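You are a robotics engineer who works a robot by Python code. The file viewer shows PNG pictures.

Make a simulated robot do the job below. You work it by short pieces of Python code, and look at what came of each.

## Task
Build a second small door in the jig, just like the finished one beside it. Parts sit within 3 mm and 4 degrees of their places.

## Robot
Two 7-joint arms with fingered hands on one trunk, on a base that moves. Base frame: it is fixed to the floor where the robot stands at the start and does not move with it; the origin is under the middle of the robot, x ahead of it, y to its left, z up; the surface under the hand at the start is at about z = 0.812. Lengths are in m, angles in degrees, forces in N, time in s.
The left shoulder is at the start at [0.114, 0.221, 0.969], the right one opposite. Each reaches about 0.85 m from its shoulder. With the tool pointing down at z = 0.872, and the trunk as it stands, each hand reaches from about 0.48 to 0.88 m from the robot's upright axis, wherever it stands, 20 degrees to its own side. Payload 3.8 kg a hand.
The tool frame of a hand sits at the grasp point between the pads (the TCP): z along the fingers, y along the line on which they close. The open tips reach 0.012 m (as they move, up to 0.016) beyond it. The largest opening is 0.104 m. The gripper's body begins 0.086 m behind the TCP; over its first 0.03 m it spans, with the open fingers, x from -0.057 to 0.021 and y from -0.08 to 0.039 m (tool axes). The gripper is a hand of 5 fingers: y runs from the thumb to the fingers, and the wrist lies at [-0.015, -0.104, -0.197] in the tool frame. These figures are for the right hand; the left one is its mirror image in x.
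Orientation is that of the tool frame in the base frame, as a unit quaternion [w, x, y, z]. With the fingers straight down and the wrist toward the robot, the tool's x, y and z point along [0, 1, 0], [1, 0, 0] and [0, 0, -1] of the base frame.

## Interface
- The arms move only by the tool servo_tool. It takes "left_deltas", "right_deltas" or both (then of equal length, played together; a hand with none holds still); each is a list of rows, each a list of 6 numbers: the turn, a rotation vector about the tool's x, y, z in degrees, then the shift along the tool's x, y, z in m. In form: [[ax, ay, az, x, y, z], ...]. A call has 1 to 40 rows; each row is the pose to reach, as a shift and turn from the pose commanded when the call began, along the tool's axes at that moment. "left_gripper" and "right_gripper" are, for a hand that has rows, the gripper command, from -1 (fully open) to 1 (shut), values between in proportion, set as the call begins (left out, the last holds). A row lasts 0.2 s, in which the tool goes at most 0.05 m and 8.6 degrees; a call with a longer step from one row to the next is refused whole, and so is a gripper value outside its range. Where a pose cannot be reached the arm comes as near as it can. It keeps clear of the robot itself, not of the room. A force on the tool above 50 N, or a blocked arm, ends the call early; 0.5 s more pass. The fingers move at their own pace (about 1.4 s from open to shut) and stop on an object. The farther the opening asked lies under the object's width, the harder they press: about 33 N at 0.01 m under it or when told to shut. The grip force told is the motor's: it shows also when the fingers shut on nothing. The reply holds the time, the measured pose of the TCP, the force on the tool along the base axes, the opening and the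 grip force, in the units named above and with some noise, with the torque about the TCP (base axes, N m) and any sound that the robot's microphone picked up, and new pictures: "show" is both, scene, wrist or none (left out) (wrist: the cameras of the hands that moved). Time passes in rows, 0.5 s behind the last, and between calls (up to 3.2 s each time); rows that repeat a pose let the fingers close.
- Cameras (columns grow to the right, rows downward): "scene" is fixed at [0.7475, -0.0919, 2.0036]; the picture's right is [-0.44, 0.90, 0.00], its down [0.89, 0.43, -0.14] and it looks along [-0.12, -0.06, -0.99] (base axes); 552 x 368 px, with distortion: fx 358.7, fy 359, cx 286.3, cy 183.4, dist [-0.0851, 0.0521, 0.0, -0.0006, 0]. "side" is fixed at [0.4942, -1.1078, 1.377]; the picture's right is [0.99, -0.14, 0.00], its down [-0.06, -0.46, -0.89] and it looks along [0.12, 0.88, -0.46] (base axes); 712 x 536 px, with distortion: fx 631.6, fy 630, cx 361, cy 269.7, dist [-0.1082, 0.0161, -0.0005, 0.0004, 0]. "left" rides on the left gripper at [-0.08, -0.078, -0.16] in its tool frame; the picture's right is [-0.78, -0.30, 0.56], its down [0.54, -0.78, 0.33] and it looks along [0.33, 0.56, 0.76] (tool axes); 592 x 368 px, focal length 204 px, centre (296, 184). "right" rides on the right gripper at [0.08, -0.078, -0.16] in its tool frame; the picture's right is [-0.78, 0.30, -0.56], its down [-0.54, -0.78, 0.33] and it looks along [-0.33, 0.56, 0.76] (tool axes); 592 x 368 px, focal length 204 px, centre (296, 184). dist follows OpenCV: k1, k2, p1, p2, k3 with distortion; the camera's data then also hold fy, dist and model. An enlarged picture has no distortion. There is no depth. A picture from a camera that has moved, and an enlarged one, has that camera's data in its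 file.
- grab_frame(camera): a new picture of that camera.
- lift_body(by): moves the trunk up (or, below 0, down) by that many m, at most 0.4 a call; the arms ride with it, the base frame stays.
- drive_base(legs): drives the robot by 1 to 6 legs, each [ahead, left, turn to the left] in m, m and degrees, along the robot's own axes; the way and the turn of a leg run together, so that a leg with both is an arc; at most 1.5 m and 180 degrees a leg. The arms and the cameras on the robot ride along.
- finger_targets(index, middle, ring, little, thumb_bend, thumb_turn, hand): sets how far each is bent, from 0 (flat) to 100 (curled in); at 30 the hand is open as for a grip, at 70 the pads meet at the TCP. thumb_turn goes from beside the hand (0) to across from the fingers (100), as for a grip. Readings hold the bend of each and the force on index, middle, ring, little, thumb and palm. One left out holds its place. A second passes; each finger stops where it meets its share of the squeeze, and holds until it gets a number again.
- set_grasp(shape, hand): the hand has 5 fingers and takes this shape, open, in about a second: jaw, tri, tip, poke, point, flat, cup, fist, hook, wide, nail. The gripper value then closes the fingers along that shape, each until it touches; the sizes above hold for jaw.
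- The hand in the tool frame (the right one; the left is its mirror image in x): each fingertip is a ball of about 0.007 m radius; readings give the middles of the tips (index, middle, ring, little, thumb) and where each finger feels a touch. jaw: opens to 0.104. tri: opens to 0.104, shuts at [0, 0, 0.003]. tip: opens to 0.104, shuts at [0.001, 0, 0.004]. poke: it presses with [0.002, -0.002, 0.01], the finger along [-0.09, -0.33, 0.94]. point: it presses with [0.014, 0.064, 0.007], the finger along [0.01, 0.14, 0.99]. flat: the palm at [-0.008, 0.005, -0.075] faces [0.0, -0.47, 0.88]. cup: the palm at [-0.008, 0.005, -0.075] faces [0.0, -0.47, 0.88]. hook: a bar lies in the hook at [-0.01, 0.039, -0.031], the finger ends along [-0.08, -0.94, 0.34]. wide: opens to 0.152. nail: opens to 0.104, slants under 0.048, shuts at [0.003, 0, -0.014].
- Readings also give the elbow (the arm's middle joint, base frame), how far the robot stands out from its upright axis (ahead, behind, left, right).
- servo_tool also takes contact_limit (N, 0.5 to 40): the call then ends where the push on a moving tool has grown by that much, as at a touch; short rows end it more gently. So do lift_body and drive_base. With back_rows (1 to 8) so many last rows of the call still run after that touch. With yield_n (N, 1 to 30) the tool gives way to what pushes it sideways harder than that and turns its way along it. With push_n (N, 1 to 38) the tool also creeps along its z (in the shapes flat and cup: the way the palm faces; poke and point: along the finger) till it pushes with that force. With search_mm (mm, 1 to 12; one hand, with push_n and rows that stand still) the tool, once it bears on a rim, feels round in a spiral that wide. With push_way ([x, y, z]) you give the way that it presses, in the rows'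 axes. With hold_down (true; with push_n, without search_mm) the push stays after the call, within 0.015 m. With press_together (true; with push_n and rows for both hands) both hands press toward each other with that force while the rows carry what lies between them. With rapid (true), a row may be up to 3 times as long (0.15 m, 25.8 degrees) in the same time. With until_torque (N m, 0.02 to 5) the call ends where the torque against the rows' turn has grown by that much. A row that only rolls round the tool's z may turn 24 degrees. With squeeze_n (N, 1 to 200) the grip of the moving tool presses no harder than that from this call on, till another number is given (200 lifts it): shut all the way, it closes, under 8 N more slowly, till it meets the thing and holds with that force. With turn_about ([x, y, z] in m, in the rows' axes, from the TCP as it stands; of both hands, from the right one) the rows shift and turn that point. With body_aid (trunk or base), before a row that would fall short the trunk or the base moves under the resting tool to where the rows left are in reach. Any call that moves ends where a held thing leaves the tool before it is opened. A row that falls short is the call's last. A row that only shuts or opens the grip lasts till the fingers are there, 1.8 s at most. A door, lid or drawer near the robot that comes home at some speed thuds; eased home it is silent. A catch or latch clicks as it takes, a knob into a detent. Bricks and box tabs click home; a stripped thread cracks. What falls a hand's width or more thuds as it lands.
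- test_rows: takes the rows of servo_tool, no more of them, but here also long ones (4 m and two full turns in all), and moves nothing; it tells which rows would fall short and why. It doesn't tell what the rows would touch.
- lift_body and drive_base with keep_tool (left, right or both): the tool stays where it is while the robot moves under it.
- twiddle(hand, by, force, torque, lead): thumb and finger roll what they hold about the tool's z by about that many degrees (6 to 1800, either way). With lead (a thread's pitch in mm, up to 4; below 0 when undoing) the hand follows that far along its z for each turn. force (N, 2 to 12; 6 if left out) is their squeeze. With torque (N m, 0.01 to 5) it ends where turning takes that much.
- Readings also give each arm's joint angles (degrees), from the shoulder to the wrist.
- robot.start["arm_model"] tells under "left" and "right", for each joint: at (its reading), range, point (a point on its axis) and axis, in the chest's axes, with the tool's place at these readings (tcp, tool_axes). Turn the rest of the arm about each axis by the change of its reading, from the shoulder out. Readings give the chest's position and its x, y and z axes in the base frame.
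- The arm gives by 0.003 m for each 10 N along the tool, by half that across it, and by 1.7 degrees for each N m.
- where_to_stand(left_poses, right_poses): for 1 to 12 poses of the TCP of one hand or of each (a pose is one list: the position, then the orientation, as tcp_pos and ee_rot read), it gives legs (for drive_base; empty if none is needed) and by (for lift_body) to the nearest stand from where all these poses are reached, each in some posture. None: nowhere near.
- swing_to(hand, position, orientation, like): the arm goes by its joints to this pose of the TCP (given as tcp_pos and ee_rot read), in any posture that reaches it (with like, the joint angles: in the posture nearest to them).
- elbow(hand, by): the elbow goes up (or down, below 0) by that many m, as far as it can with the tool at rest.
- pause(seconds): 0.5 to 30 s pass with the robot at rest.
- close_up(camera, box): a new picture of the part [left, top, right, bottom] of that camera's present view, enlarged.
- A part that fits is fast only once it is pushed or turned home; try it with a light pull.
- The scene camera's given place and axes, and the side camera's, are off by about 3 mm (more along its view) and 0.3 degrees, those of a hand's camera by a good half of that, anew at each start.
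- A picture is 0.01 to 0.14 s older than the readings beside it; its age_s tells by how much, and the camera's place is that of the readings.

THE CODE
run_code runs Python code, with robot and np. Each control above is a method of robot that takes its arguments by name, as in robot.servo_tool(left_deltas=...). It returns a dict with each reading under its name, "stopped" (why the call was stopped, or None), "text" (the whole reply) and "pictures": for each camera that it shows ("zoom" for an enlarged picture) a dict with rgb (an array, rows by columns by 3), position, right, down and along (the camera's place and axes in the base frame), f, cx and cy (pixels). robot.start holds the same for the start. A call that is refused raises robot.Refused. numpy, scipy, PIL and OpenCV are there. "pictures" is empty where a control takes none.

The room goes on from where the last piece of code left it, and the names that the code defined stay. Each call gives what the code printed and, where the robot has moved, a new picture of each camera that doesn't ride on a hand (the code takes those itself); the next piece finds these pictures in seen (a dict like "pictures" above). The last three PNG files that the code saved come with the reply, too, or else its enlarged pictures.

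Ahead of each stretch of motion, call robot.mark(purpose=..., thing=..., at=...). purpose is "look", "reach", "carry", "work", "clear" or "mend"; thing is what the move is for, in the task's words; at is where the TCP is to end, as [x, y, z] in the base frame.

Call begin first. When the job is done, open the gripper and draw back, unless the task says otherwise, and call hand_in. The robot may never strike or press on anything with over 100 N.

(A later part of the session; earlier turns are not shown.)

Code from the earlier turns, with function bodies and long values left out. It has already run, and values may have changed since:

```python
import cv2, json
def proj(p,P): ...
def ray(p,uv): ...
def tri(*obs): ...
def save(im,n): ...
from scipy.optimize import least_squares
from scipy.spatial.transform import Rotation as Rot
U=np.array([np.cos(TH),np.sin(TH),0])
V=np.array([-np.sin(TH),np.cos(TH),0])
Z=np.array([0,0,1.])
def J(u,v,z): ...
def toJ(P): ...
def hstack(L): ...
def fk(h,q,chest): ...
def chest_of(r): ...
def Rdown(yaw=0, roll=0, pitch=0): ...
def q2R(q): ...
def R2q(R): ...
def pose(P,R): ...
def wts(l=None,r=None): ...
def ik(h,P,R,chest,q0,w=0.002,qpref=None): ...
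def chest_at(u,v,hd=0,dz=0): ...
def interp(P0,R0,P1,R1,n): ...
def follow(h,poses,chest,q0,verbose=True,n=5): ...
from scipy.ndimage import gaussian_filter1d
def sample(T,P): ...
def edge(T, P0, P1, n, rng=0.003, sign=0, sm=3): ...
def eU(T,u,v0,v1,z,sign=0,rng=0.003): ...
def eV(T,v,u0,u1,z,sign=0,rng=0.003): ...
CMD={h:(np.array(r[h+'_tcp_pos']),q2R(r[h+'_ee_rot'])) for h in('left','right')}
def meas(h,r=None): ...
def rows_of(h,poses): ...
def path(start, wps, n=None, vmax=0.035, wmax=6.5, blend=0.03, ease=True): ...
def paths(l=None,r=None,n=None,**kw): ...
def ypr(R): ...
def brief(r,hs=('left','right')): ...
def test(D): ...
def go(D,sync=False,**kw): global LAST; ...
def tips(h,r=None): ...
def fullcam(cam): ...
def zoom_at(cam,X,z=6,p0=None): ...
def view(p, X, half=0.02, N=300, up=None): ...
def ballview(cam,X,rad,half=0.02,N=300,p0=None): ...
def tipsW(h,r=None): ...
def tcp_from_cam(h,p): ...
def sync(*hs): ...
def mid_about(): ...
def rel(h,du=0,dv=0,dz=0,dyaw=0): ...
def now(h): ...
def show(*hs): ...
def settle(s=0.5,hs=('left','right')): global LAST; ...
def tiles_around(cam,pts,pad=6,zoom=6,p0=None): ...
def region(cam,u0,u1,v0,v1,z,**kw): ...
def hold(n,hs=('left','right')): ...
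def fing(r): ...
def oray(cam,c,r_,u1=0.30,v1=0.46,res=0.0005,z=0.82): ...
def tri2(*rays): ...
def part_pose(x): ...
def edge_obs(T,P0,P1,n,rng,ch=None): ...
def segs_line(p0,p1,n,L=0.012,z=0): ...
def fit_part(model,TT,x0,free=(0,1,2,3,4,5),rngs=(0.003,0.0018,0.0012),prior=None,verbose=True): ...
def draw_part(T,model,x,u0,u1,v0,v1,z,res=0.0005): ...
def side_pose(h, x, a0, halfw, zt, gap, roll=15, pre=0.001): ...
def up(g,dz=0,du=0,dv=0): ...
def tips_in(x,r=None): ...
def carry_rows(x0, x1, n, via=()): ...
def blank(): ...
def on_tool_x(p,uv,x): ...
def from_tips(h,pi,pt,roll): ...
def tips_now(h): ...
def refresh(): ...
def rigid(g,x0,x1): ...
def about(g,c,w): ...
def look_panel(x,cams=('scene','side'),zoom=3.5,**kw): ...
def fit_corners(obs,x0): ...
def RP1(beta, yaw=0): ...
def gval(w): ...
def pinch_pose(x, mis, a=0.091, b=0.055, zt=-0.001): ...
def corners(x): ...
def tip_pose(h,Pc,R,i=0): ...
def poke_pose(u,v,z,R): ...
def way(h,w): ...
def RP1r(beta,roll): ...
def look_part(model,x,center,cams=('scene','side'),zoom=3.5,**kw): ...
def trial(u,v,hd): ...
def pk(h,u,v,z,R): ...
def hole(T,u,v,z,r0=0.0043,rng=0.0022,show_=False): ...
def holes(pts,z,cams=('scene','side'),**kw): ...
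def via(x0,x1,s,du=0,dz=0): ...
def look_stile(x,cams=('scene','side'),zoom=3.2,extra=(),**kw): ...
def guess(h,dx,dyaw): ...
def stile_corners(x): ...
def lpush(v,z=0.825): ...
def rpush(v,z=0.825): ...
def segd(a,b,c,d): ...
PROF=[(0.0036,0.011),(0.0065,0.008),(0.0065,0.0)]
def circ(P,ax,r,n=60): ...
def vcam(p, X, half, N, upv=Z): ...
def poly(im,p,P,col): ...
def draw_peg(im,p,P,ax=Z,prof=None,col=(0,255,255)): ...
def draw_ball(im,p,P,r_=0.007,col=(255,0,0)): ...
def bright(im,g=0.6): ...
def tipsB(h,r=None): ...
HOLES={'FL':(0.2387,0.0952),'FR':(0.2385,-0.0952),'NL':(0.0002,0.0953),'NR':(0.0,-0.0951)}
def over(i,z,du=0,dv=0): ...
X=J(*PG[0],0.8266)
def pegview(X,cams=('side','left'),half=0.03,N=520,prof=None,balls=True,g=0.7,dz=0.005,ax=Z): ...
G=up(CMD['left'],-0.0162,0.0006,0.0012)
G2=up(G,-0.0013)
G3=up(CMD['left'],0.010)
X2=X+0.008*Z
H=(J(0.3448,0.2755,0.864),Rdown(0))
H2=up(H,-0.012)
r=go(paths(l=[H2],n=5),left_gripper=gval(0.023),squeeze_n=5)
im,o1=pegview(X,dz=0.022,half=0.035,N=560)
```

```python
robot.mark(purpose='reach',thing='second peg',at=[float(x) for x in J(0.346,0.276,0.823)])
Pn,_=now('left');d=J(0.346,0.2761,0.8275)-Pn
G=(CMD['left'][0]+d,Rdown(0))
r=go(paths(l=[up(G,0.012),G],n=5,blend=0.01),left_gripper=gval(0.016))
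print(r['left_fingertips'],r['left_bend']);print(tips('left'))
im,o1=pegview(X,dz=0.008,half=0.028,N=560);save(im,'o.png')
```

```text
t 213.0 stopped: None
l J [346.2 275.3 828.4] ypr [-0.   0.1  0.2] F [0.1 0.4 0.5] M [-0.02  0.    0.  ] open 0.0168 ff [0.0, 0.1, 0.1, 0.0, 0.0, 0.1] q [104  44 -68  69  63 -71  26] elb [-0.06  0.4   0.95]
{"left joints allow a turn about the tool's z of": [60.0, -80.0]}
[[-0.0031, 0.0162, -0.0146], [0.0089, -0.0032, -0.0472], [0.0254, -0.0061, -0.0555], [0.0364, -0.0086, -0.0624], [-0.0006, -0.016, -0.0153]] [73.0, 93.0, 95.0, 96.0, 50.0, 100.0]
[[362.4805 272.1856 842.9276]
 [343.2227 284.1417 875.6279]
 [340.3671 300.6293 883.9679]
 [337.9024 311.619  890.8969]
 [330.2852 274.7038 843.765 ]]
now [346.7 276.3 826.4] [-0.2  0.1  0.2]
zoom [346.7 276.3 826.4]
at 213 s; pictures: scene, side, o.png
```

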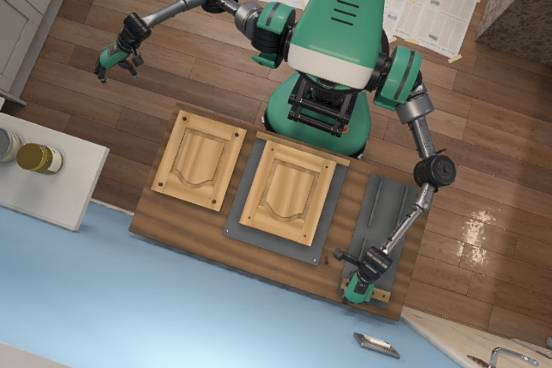

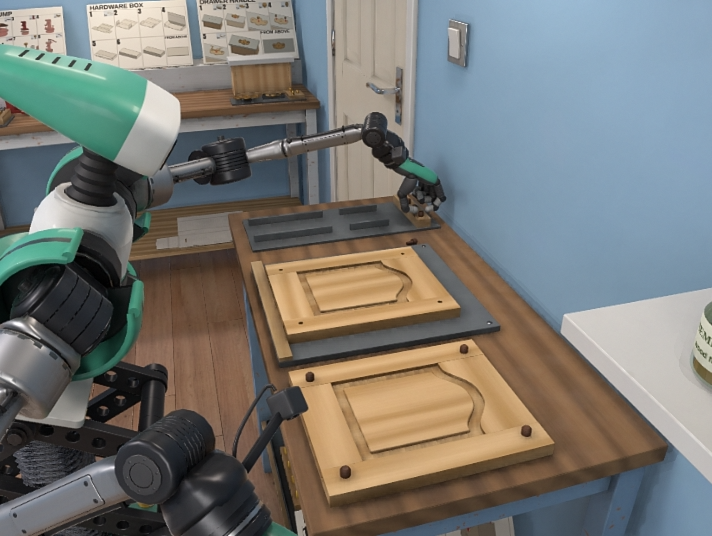

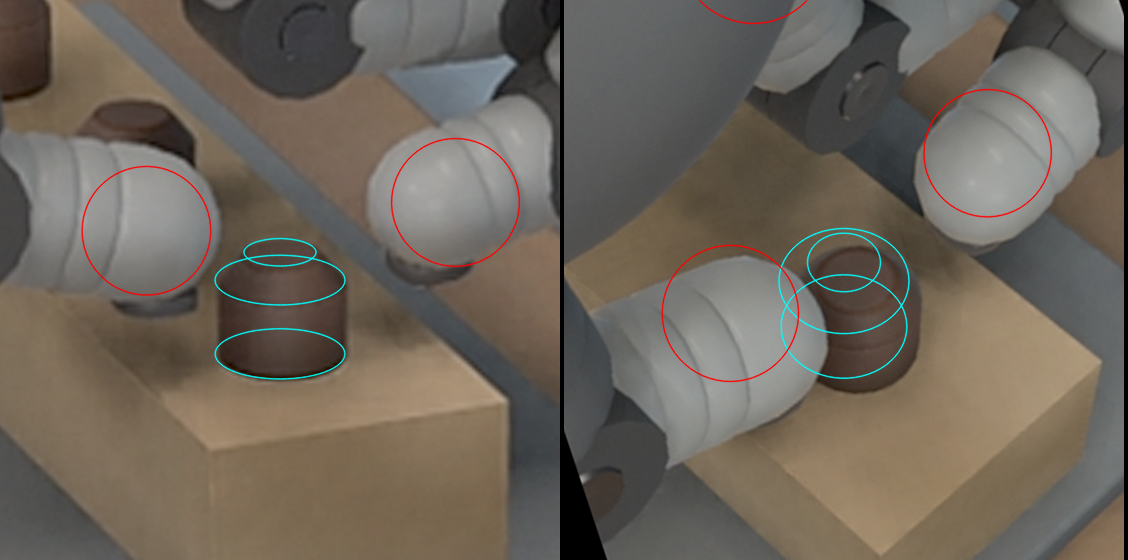

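```python
G=up(CMD['left'],0,-0.0011,0.0006)
r=go({'left':[G]*4},push_n=3,sync=True)
print(r['left_fingertips'],r['left_bend']);print(tips('left'))
r=go({'left':[CMD['left']]*3},push_n=3,left_gripper=1.0,squeeze_n=5,sync=True)
print(r['left_fingertips'],r['left_finger_force']);print(tips('left'))
im,o1=pegview(X,dz=0.006,half=0.022,N=560);save(im,'o.png')
```

```text
t 214.0 stopped: None
l J [345.2 276.2 822.3] ypr [-0.   0.1  0.1] F [-0.1  0.6  0.2] M [-0.02  0.03  0.  ] open 0.0168 ff [0.1, 0.0, 0.1, 0.0, 0.0, 0.0] q [104  44 -68  70  62 -70  27] elb [-0.06  0.41  0.95]
{'left_mean force': [0.34, -0.28, -0.29], 'right_mean force': [0.16, 0.17, 0.14], "left joints allow a turn about the tool's z of": [60.0, -80.0]}
[[-0.0031, 0.0162, -0.0146], [0.0089, -0.0032, -0.0472], [0.0254, -0.0061, -0.0555], [0.0364, -0.0086, -0.0624], [-0.0006, -0.016, -0.0153]] [73.0, 93.0, 95.0, 96.0, 50.0, 100.0]
[[361.446  273.033  836.874 ]
 [342.0961 284.9955 869.5175]
 [339.2171 301.4847 877.8462]
 [336.7328 312.4758 884.7661]
 [329.2485 275.5514 837.6201]]
t 215.9 stopped: None
l J [345.1 275.8 821.8] ypr [-0.  0.  0.] F [0.3 1.  3.2] M [-0.02  0.01  0.05] open 0.0086 ff [4.8, 0.0, 0.0, 0.0, 5.2, 0.0] q [104  44 -67  70  62 -70  27] elb [-0.06  0.41  0.95]
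{'left_mean force': [-0.18, 0.23, 3.34], 'left_touch': [[-0.0017, 0.0058, -0.0091], None, None, None, [-0.0023, -0.0069, -0.0102]], 'right_mean force': [-0.06, -0.09, -0.23], "left joints allow a turn about the tool's z of": [60.0, -80.0]}
[[-0.0029, 0.0109, -0.014], [0.0099, -0.003, -0.0562], [0.0241, -0.0056, -0.0632], [0.0359, -0.0075, -0.0682], [-0.0018, -0.0122, -0.0159]] 4.9
[[355.973  272.8757 835.8   ]
 [342.0807 285.6842 878.    ]
 [339.4893 299.8857 885.    ]
 [337.5965 311.6869 890.    ]
 [332.8737 273.9897 837.7   ]]
now [345.3 276.6 821.6] [-0.2  0.1  0.2]
zoom [345.3 276.6 821.6]
at 216 s; pictures: scene, side, o.png
```

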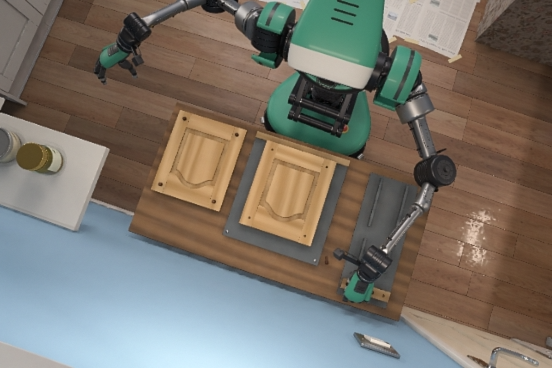

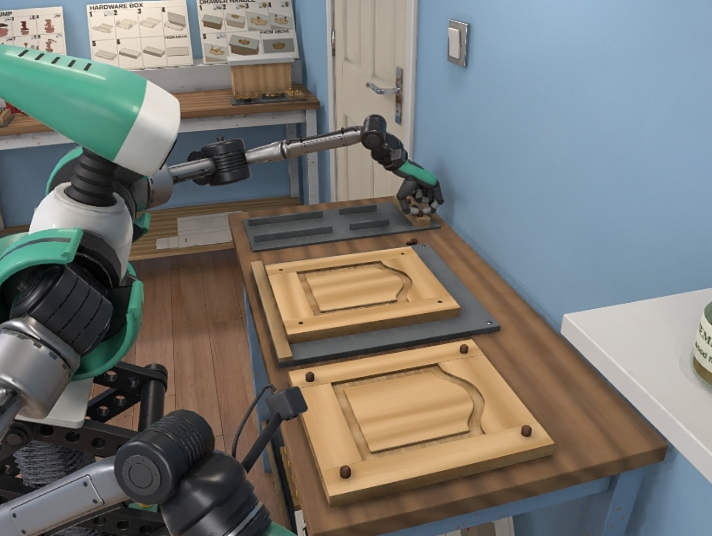

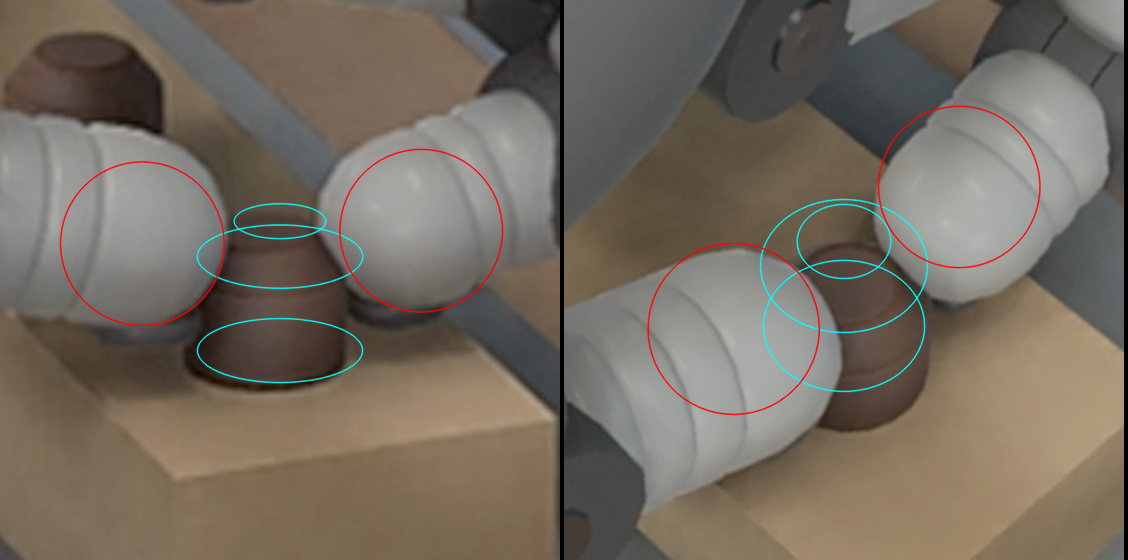

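```python
robot.mark(purpose='carry',thing='second peg out of its block',at=[float(x) for x in up(CMD['left'],0.010)[0]])
G3=up(CMD['left'],0.011)
r=go(paths(l=[G3],n=3))
print(r['left_fingertips'],r['left_finger_force']);print(tips('left'))
X2=X+0.010*Z-0.002*U-0.0006*V
im,o1=pegview(X2,dz=0.002,half=0.022,N=560);save(im,'o.png')
```

```text
t 216.8 stopped: None
l J [345.6 276.  832.3] ypr [-0.   0.1  0.1] F [ 1.2 -0.5  0.1] M [-0.   -0.01  0.04] open 0.0077 ff [3.8, 0.0, 0.0, 0.0, 3.8, 0.0] q [104  44 -67  70  63 -71  26] elb [-0.06  0.4   0.95]
{'left_touch': [[-0.0016, 0.0056, -0.0089], None, None, None, [-0.0021, -0.007, -0.0091]], "left joints allow a turn about the tool's z of": [60.0, -80.0]}
[[-0.0028, 0.0102, -0.0124], [0.0091, -0.0023, -0.0567], [0.0247, -0.0067, -0.0636], [0.0367, -0.0055, -0.0696], [-0.0018, -0.0122, -0.0159]] 5.1
[[355.8258 273.1859 844.6824]
 [343.3912 285.0266 889.0166]
 [339.0097 300.6189 895.9459]
 [340.2249 312.6091 901.9624]
 [333.431  274.1942 848.2133]]
now [345.5 276.4 831.1] [-0.1  0.1  0.2]
zoom [345.5 276.4 831.1]
at 217 s; pictures: scene, side, o.png
```

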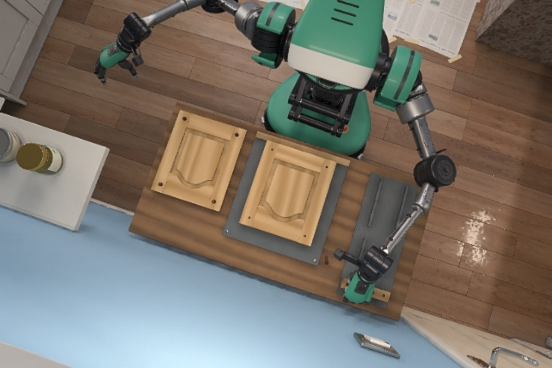

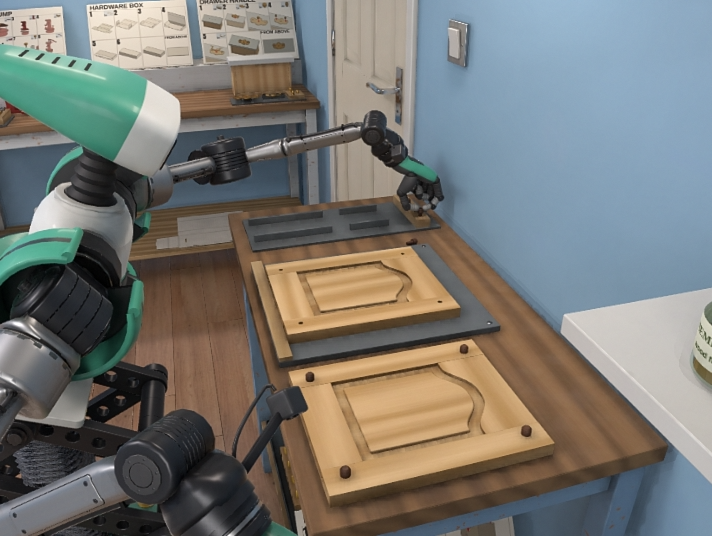

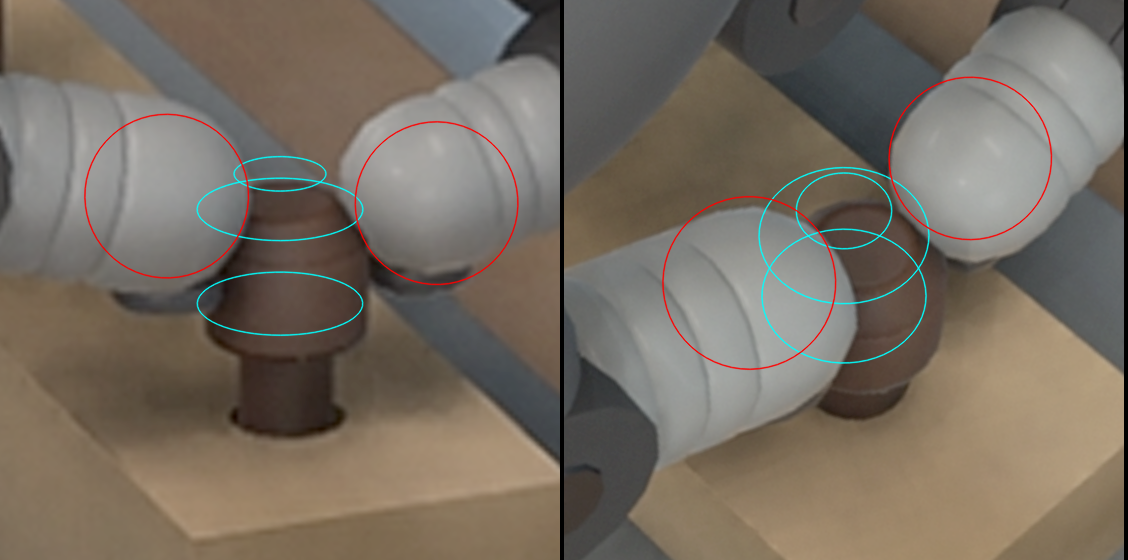

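```python
r=settle(2.0,('left',))
print(r['left_fingertips'],r['left_finger_force'])
im2,o2=pegview(X2,dz=0.002,half=0.022,N=560);save(im2,'o.png')
for cam in('side','left'):
    a=cv2.cvtColor(o1[cam]['rgb'],cv2.COLOR_RGB2GRAY).astype(np.float32);b=cv2.cvtColor(o2[cam]['rgb'],cv2.COLOR_RGB2GRAY).astype(np.float32)
    boxes={'side':{'peg':(230,300,380,370),'thumb':(60,70,230,200),'index':(340,80,520,220),'block':(150,470,330,555)},'left':{'peg':(300,290,395,400),'thumb':(60,200,260,330),'index':(330,60,500,200),'block':(440,280,555,440)}}[cam]
    for k,(x0,y0,x1,y1) in boxes.items():
        w=np.eye(2,3,dtype=np.float32);w[0,2]=x0;w[1,2]=y0
        try:
            _,w=cv2.findTransformECC(a[y0:y1,x0:x1],b,w,cv2.MOTION_TRANSLATION,(3,100,1e-6),None,5);print(cam,k,np.round((w[:,2]-[x0,y0])/12.7,2))
        except Exception as e:print(cam,k,'fail')
```

```text
t 218.8 stopped: None
l J [345.6 276.  832. ] ypr [-0.   0.1  0.1] F [-0.2  0.3  0.7] M [ 0.    0.01 -0.02] open 0.0077 ff [3.7, 0.1, 0.0, 0.0, 3.8, 0.0] q [104  44 -67  70  63 -71  26] elb [-0.06  0.4   0.95]
{'left_mean force': [0.0, -0.1, 0.04], 'left_touch': [[-0.0028, 0.0052, -0.0094], None, None, None, [-0.0017, -0.0074, -0.0095]], 'right_mean force': [0.04, -0.02, 0.03]}
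[[-0.0028, 0.0102, -0.0124], [0.0091, -0.0023, -0.0567], [0.0247, -0.0067, -0.0636], [0.0367, -0.0055, -0.0696], [-0.0018, -0.0122, -0.0159]] 4.8
now [345.5 276.5 830.8] [-0.1  0.1  0.2]
zoom [345.5 276.5 830.8]
side peg [ 0.18 -0.27]
side thumb [ 0.21 -0.3 ]
side index [ 0.2  -0.27]
side block [ 0.01 -0.  ]
left peg [-0.03  0.1 ]
left thumb [0.01 0.11]
left index [-0.01  0.15]
left block [0.09 0.03]
at 219 s; pictures: scene, side, o.png
```

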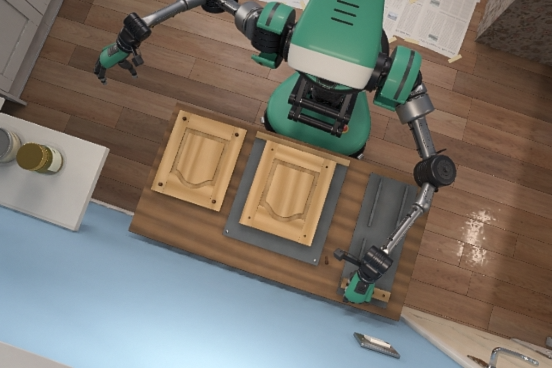

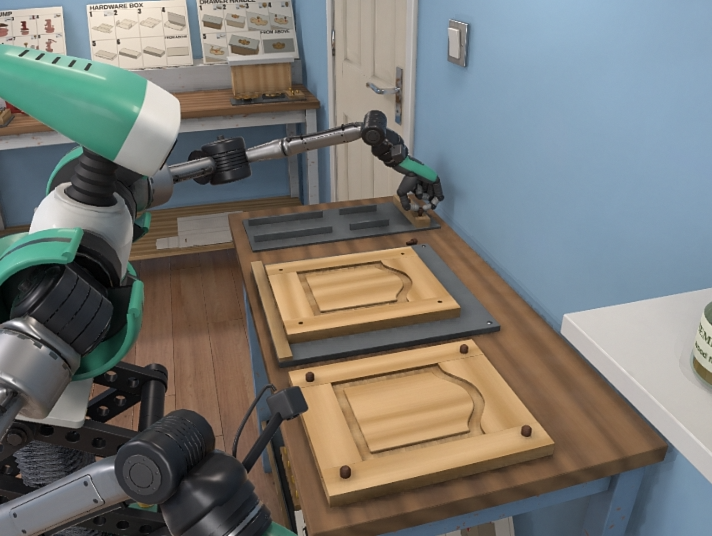

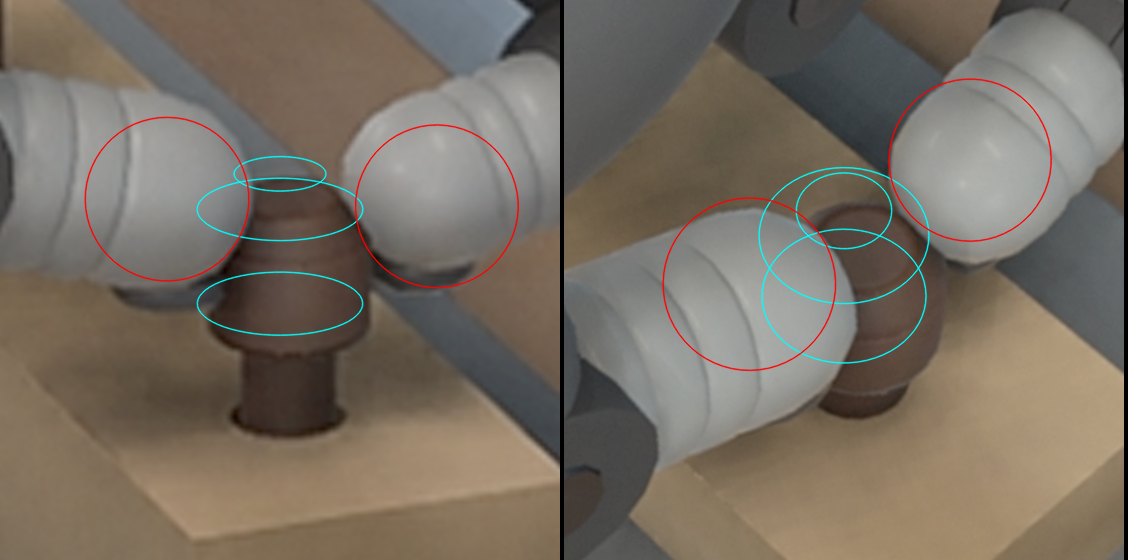

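```python
PIN=np.array([-0.0017,-0.0015,0.0135])  # peg tip in the tool frame
def at_hole(k,gap,yaw,pin=None):
    R=Rdown(yaw);return J(*HOLES[k],0.8318+gap)-R@(PIN if pin is None else pin),R
G0=CMD['left'];A=at_hole('FR',0.0045,-15)
D1=path(G0,[up(G0,0.014)],n=2,ease=False)
mid=(A[0]+0.022*Z+0.02*V+0.006*U,Rdown(-14))
D2=path(D1[-1],[up(G0,0.038),mid,up(A,0.008),A],n=18,blend=0.015)
D={'left':D1+D2};test(D)
print([np.round(toJ(p[0])*1000).astype(int).tolist() for p in D['left']])
robot.mark(purpose='carry',thing='second peg to the far-right hole',at=[float(x) for x in at_hole('FR',-0.016,-15)[0]])
r=go(D)
print(r['left_fingertips'],r['left_finger_force'])
Xh=J(*HOLES['FR'],0.8318)
im,o1=pegview(Xh,dz=0.010,half=0.022,N=560,prof=[(0.0039,0)],balls=False);save(im,'o.png')
```

```text
every row is in reach
left fingertips at the last pose, as now bent (base frame): [[0.764, -0.224, 0.862], [0.753, -0.21, 0.906], [0.752, -0.194, 0.913], [0.753, -0.182, 0.918], [0.741, -0.22, 0.865]]
[[345, 276, 840], [345, 276, 847], [345, 276, 851], [345, 276, 862], [342, 264, 871], [334, 238, 871], [326, 209, 871], [318, 181, 871], [310, 153, 871], [302, 124, 871], [294, 96, 871], [286, 68, 871], [278, 40, 871], [270, 11, 872], [262, -17, 872], [254, -45, 872], [247, -72, 871], [242, -88, 862], [241, -94, 853], [240, -94, 850]]
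t 223.3 stopped: None
l J [240.9 -95.  848.7] ypr [-15.   -0.2  -0.1] F [-0.8  0.  -0.9] M [-0.02  0.03 -0.02] open 0.0083 ff [3.0, 0.0, 0.0, 0.0, 3.2, 0.0] q [110   9 -74  75  55 -82  52] elb [0.   0.23 0.96]
{'left_touch': [[-0.0022, 0.0042, -0.0091], None, None, None, [-0.0031, -0.0083, -0.0101]], "left joints allow a turn about the tool's z of": [80.0, -70.0]}
[[-0.0037, 0.0101, -0.0133], [0.0091, -0.0023, -0.0567], [0.0255, -0.0049, -0.0645], [0.0367, -0.0055, -0.0696], [-0.0037, -0.014, -0.0142]] 5.2
now [240.6 -93.4 848.2] [-15.   -0.2   0.1]
zoom [240.6 -93.4 848.2]
at 223 s; pictures: scene, side, o.png
```

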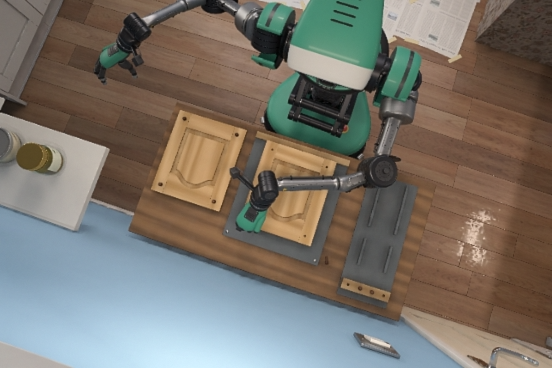

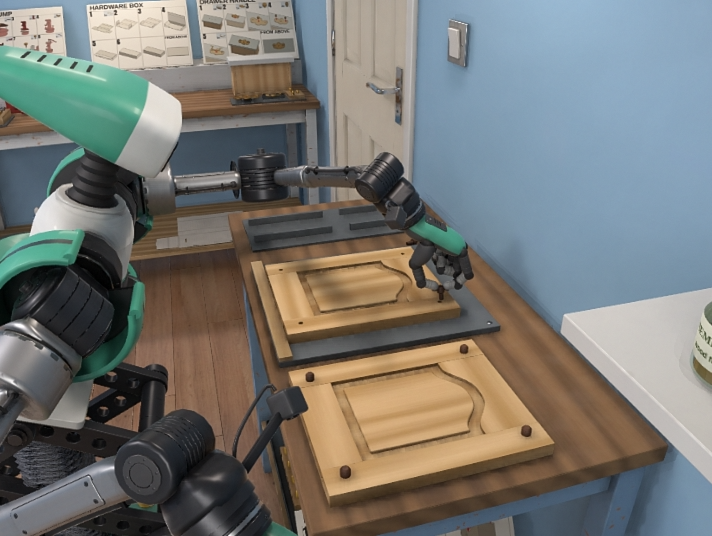

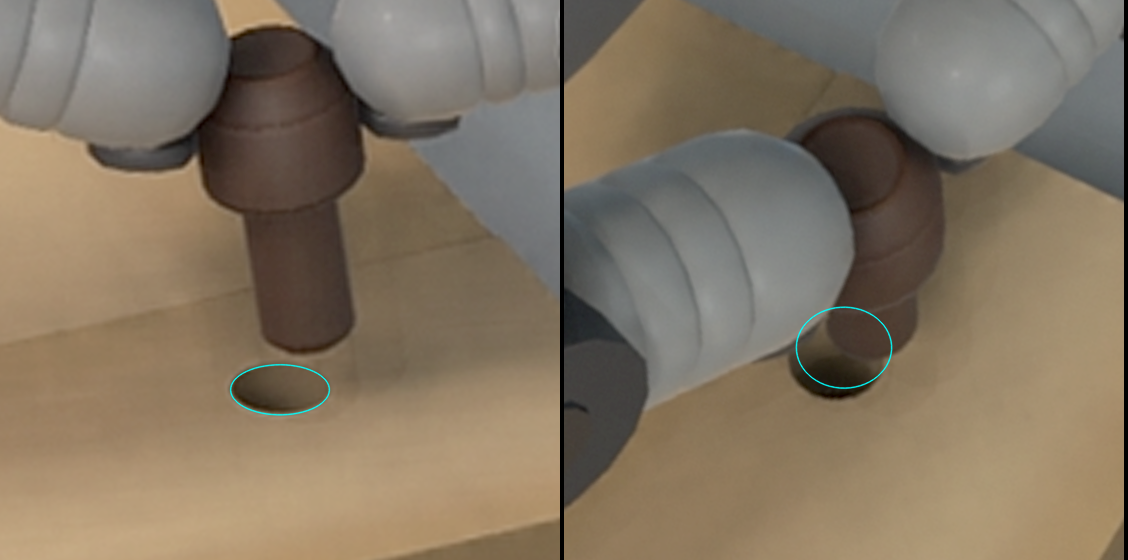

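```python
LS=0.0165;RSH=0.00365
FULL=[(0.0036,0.011),(0.0065,0.008),(0.0065,0.0),(RSH,-LS+0.0008),(RSH-0.0008,-LS)]
def shift_cam(v,Xtrue,uv):
    # move the camera sideways so that Xtrue falls on pixel uv
    o,d=ray(v,uv);w=Xtrue-o;v=dict(v);v['position']=o+(w-d*(w@d));return v
def axis_of(x): 
    a=Z+np.tan(np.radians(x[3]))*U+np.tan(np.radians(x[4]))*V;return a/np.linalg.norm(a)
def peg_sil(v,T,a,parts):
    # silhouette points and outward image normals; T = tip centre, a = axis (tip to head)
    d=T-v['position'];d/=np.linalg.norm(d);s=np.cross(d,a);s/=np.linalg.norm(s);f=np.cross(s,a);f=f if f@d<0 else -f
    P=[];N=[];tag=[]
    def add(p,n,t):P.append(p);N.append(n);tag.append(t)
    def line(r_,z0,z1,n,t):
        for sg in(-1,1):
            for z_ in np.linspace(z0,z1,n): add(T+a*z_+sg*r_*s,sg*s,t+('R' if sg>0 else 'L'))
    def arc(r_,z_,t0,t1,n,t,sgn=1):
        for th in np.radians(np.linspace(t0,t1,n)):
            add(T+a*z_+r_*(np.sin(th)*s+np.cos(th)*f),None,t)
            tg=np.cos(th)*s-np.sin(th)*f;nn=np.cross(tg,d);nn/=np.linalg.norm(nn);N[-1]=nn if nn@(np.sin(th)*s+np.cos(th)*f)>0 else -nn
    if 'shank' in parts: line(RSH,*parts['shank'],14,'s')
    if 'tip' in parts: arc(RSH,0.0008,-85,85,16,'t')
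    if 'head' in parts: line(0.0065,LS+0.0003,LS+parts['head'],5,'h')
    if 'rim' in parts: arc(0.0065,LS,*parts['rim'],12,'r')
    if 'top' in parts: arc(0.0036,LS+0.011,0,345,24,'o')
    return np.array(P),np.array(N),tag
def fit_peg(views,x0,parts,rngs=(0.0012,0.0006,0.0004),free=(0,1,2,3,4)):
    x=np.array(x0,float)
    for rng in rngs:
        obs={}
        for c,v in views.items():
            P,N,tag=peg_sil(v,J(*(x[:3]/1000)),axis_of(x),parts[c]);o=np.arange(-rng,rng+1e-9,0.00004)
            uv=proj(v,P[:,None]+N[:,None]*o[None,:,None]).astype(np.float32)
            I=cv2.remap(v['rgb'].astype(np.float32),uv[...,0],uv[...,1],cv2.INTER_LINEAR).mean(2)
            g=gaussian_filter1d(I,3,axis=1,order=1,mode='nearest');top=np.array([t=='o' for t in tag]);g[top]=np.abs(g[top]);k=g.argmax(1);w=g.max(1)
            w=np.clip(w/np.percentile(w,60),0,1)*((k>0)&(k<len(o)-1));pt=uv[np.arange(len(k)),k]
            n2=uv[:,-1]-uv[:,0];sc=np.linalg.norm(n2,axis=1,keepdims=True);obs[c]=(pt,n2/sc,w,sc[:,0]/(2*rng*1000))
        def res_(y):
            xx=x.copy();xx[list(free)]=y;R_=[]
            for c,v in views.items():
                P,N,tag=peg_sil(v,J(*(xx[:3]/1000)),axis_of(xx),parts[c]);pt,n2,w,sc=obs[c]
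                R_.append(((proj(v,P)-pt)*n2).sum(1)/sc*w)
            return np.concatenate(R_+[(xx[3:]-np.array(x0)[3:])*0.004])
        s=least_squares(res_,x[list(free)],loss='cauchy',f_scale=0.12);x[list(free)]=s.x
    return x,np.median(np.abs(s.fun))
def draw_full(v,x,g=0.7):
    im=bright(v['rgb'],g);a=axis_of(x);draw_peg(im,v,J(*(x[:3]/1000))+a*LS,a,FULL);return im
vs=shift_cam(o1['side'],Xh,(280,390));vl=shift_cam(o1['left'],Xh,(837-564,357))
Tt,e1=tri((vs,(309,333)),(vl,(309,323)));Tp,e2=tri((vs,(272,52)),(vl,(293,163)))
a_=toJ(Tp)-toJ(Tt);print(toJ(Tt)*1000,e1,toJ(Tp)*1000,e2,np.linalg.norm(a_))
x0=[*(toJ(Tt)*1000),np.degrees(np.arctan(a_[0]/a_[2])),np.degrees(np.arctan(a_[1]/a_[2]))];print(np.round(x0,1))
parts={'side':dict(shank=(0.0012,0.011),tip=1,head=0.003,rim=(-85,85),top=1),'left':dict(shank=(0.001,0.003),tip=1,rim=(10,85),top=1)}
x,e=fit_peg({'side':vs,'left':vl},x0,parts);print(np.round(x,2),e)
ims=[]
for v in(vs,vl):
    im=draw_full(v,x);poly(im,v,circ(Xh,Z,0.0039),(255,255,0));ims.append(im)
save(hstack(ims),'o.png')
```

```text
[239.547  -98.0475 838.1585] [0.00018500796851539402, 0.0001850079685152181] [236.091  -98.5173 864.3592] [0.00027058966956801156, 0.0002705896695677921] 0.026431809485856238
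[239.5 -98.  838.2  -7.5  -1. ]
[239.89 -97.68 837.77  -8.89  -2.34] 0.06758131121271205
at 223 s; pictures: o.png
```

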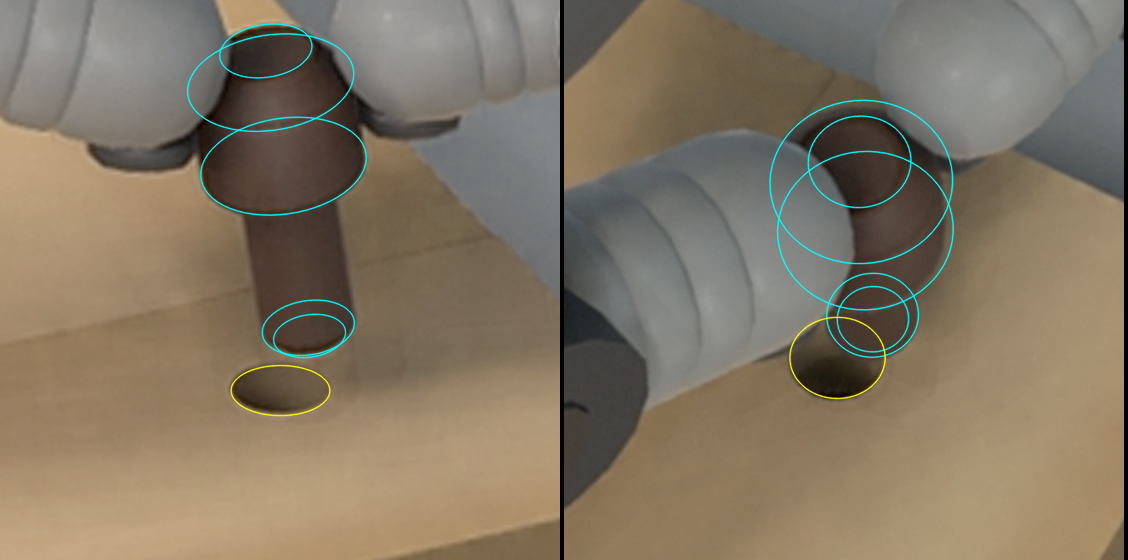

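```python
def align(x,k,gap,frac=1.0,R_only=False):
    # new command that brings the peg (pose x) upright with its tip at gap over hole k
    T=J(*(x[:3]/1000));a=axis_of(x);w=np.cross(a,Z);Rc=Rot.from_rotvec(frac*w/np.linalg.norm(w)*np.arcsin(np.linalg.norm(w))).as_matrix()
    P,R=CMD['left'];return J(*HOLES[k],0.8318+gap)+Rc@(P-T),Rc@R
x[3:]=[-8.3,-1.8]
G=align(x,'FR',0.0022)
r=go(paths(l=[G],n=4))
print(r['left_fingertips'],r['left_finger_force'])
im,o1=pegview(Xh,dz=0.010,half=0.022,N=560,prof=[(0.0039,0)],balls=False);save(im,'o.png')
```

```text
t 224.6 stopped: None
l J [240.9 -91.3 845.3] ypr [-14.7  -3.7   7.4] F [-0.4  0.5 -0.7] M [-0.01 -0.02  0.02] open 0.0078 ff [3.6, 0.0, 0.0, 0.0, 3.7, 0.1] q [109   6 -71  67  61 -84  47] elb [0.   0.22 0.97]
{'left_touch': [[-0.0025, 0.0054, -0.0089], None, None, None, [-0.0019, -0.008, -0.0083]], "left joints allow a turn about the tool's z of": [70.0, -60.0]}
[[-0.0036, 0.0098, -0.0149], [0.0091, -0.0023, -0.0567], [0.0255, -0.0049, -0.0645], [0.0367, -0.0055, -0.0696], [-0.0028, -0.0127, -0.0155]] 5.1
now [241.2 -90.5 844.7] [-14.7  -3.6   7.5]
zoom [241.2 -90.5 844.7]
at 225 s; pictures: scene, side, o.png
```

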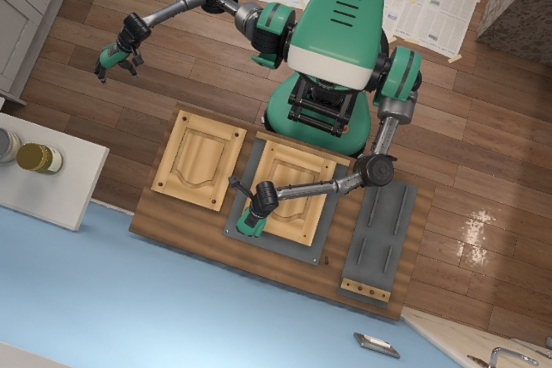

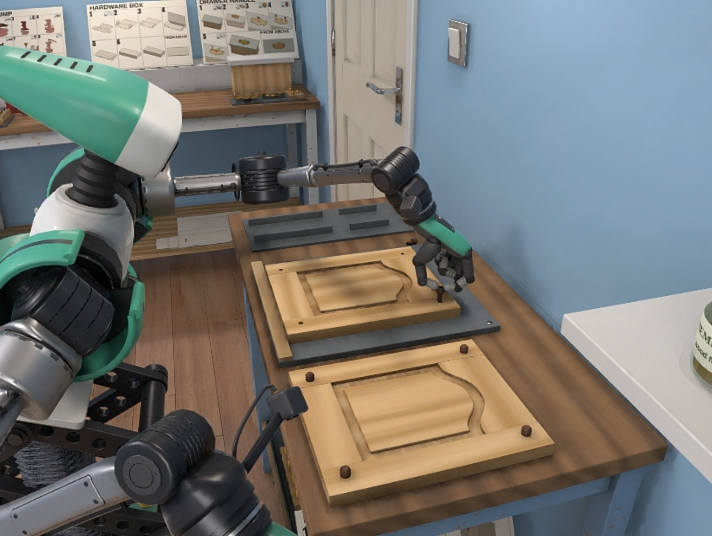

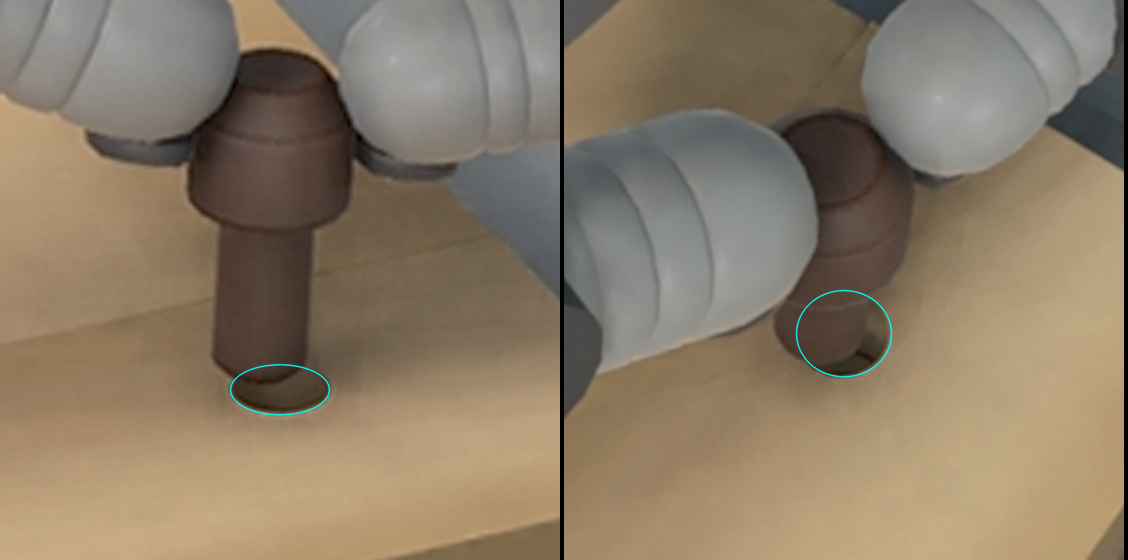

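```python
LS=0.016
FULL=[(0.0036,0.011),(0.0065,0.007),(0.0065,0.0),(RSH,-LS+0.0008),(RSH-0.0008,-LS)]
def look_peg(o,k,hs,hl,ts,tl,ps,pl_,parts=None,Xh=None):
    Xh=J(*HOLES[k],0.8318) if Xh is None else Xh
    vs=shift_cam(o['side'],Xh,hs);vl=shift_cam(o['left'],Xh,hl)
    Tt,e1=tri((vs,ts),(vl,tl));Tp,e2=tri((vs,ps),(vl,pl_));a_=toJ(Tp)-toJ(Tt)
    x0=[*(toJ(Tt)*1000),np.degrees(np.arctan(a_[0]/a_[2])),np.degrees(np.arctan(a_[1]/a_[2]))];print('hand-picked',np.round(x0,1),np.round([e1[0]*1e3,e2[0]*1e3,np.linalg.norm(a_)*1e3],2))
    parts=parts or {'side':dict(shank=(0.0012,0.011),tip=1,head=0.003,rim=(-85,85),top=1),'left':dict(shank=(0.001,0.003),tip=1,rim=(10,85),top=1)}
    x,e=fit_peg({'side':vs,'left':vl},x0,parts);print('fit',np.round(x,2),round(e,3),'hole',np.round(toJ(Xh)*1000,1))
    ims=[]
    for v in(vs,vl):
        im=draw_full(v,x);poly(im,v,circ(Xh,Z,0.0039),(255,255,0));ims.append(im)
    save(hstack(ims),'o.png');return x
x=look_peg(o1,'FR',(280,390),(280,334),(260,366),(257,322),(280,73),(269,160))
```

```text
hand-picked [237.7 -93.4 833.3   2.8  -1.2] [ 0.09  0.09 26.43]
fit [237.35 -93.44 832.96   3.39  -0.25] 0.058 hole [238.5 -95.2 831.8]
at 225 s; pictures: o.png
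```

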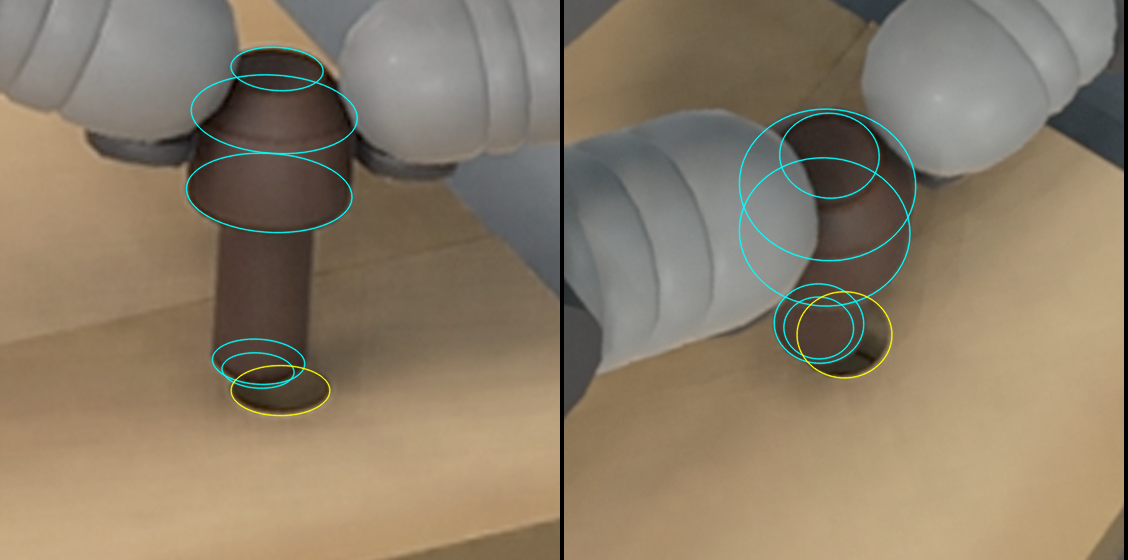

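```python
x[:3]=[237.5,-93.45,833.1];x[3:]=[3.0,-0.5]
G=align(x,'FR',0.0011,frac=0.8)
r=go({'left':[G,G]})
print(r['left_fingertips'],r['left_finger_force'])
im,o1=pegview(Xh,dz=0.010,half=0.022,N=560,prof=[(0.0039,0)],balls=False);save(im,'o.png')
```

```text
t 225.4 stopped: None
l J [241.3 -93.7 844.8] ypr [-14.8  -3.9   5.1] F [0.2 1.2 0.4] M [ 0.02 -0.01  0.02] open 0.0078 ff [3.6, 0.0, 0.1, 0.1, 3.7, 0.1] q [109   8 -71  70  59 -82  48] elb [0.   0.23 0.96]
{'left_touch': [[-0.0028, 0.0047, -0.0086], None, None, None, [-0.0013, -0.0073, -0.0091]], "left joints allow a turn about the tool's z of": [80.0, -60.0]}
[[-0.0036, 0.0098, -0.0149], [0.0091, -0.0023, -0.0567], [0.0255, -0.0049, -0.0645], [0.0367, -0.0055, -0.0696], [-0.0028, -0.0127, -0.0155]] 5.1
now [242.1 -92.7 843.6] [-14.8  -3.8   5.1]
zoom [242.1 -92.7 843.6]
at 225 s; pictures: scene, side, o.png
```

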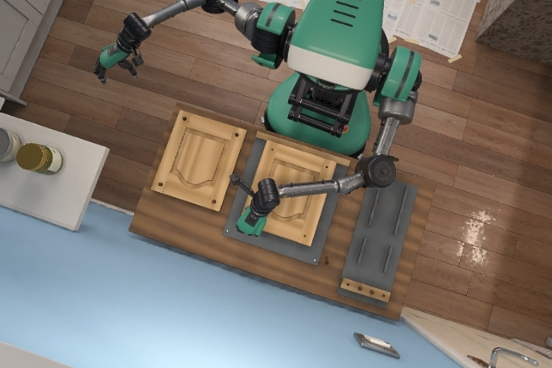

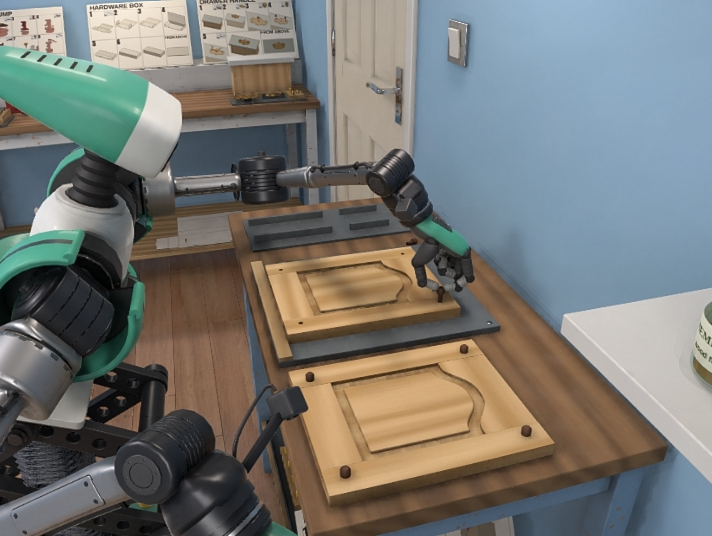

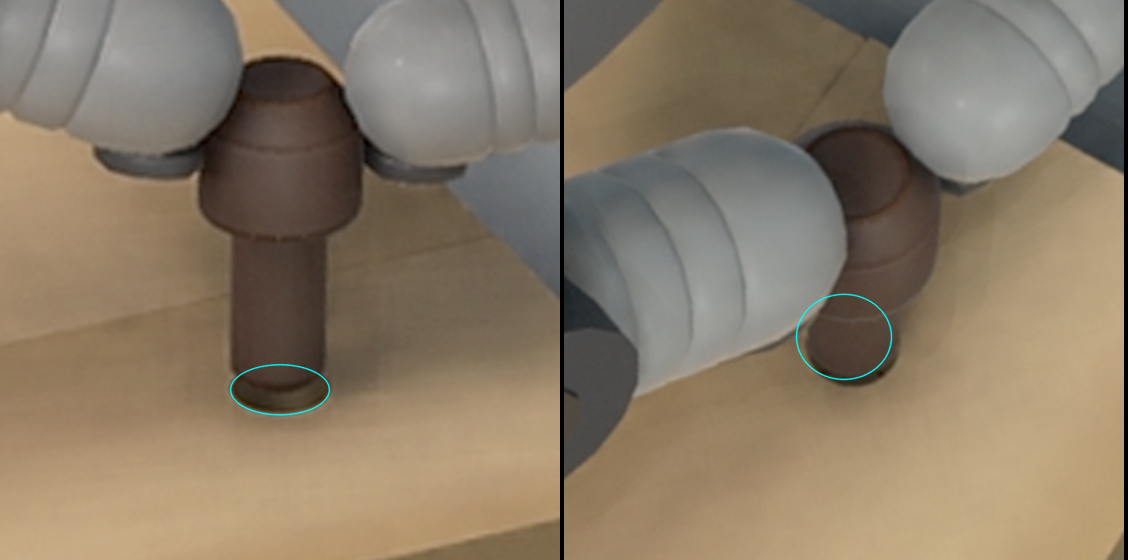

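```python
G0=CMD['left']
robot.mark(purpose='work',thing='second peg into the far-right hole',at=[float(x) for x in up(G0,-0.018)[0]])
r=go({'left':[up(G0,-d_/1000) for d_ in(1.5,3,5,7.5,10,12.5,14.5,16,17.2,18.2)]},contact_limit=5)
print(r['text'][-300:]);print(r['left_fingertips'],r['left_finger_force'])
im,o1=pegview(Xh,dz=0.010,half=0.022,N=560,prof=PROF,balls=False);save(im,'o.png')
```

```text
t 227.7 stopped: stopped in row 9 (left hand): the force on the tool changed by as much as was asked; the commanded pose now lies on the row's line, as far along as the tool got
l J [241.2 -93.9 833.1] ypr [-14.8  -3.8   5.2] F [-0.4  0.2  0.9] M [-0.01  0.02  0.01] open 0.0079 ff [3.5, 0.0, 0.0, 0.0, 4.1, 0.0] q [108   8 -72  71  59 -81  49] elb [-0.    0.23  0.96]
{'left_touch': [[-0.0021, 0.0052, -0.0087], None, None, None, [-0.0015, -0.0069, -0.011]], "left joints allow a turn about the tool's z of": [80.0, -60.0], 'stopped in row 9 (left hand)': "the force on the tool changed by as much as was asked; the commanded pose now lies on the row's line, as far along as the tool got"}
0.733]
chest position: [0.1624, -0.1937, 0.9854]
chest axes: [[0.9263, 0.0821, -0.3677], [-0.0882, 0.9961, 0.0001], [0.3662, 0.0323, 0.93]]
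stopped in row 9 (left hand): the force on the tool changed by as much as was asked; the commanded pose now lies on the row's line, as far along as the tool got
[[-0.0036, 0.0098, -0.0149], [0.0091, -0.0023, -0.0567], [0.0255, -0.0049, -0.0645], [0.0367, -0.0055, -0.0696], [-0.0025, -0.0131, -0.0164]] 4.7
now [242.4 -92.5 832.7] [-14.9  -3.7   5.2]
zoom [242.4 -92.5 832.7]
at 228 s; pictures: scene, side, o.png
```

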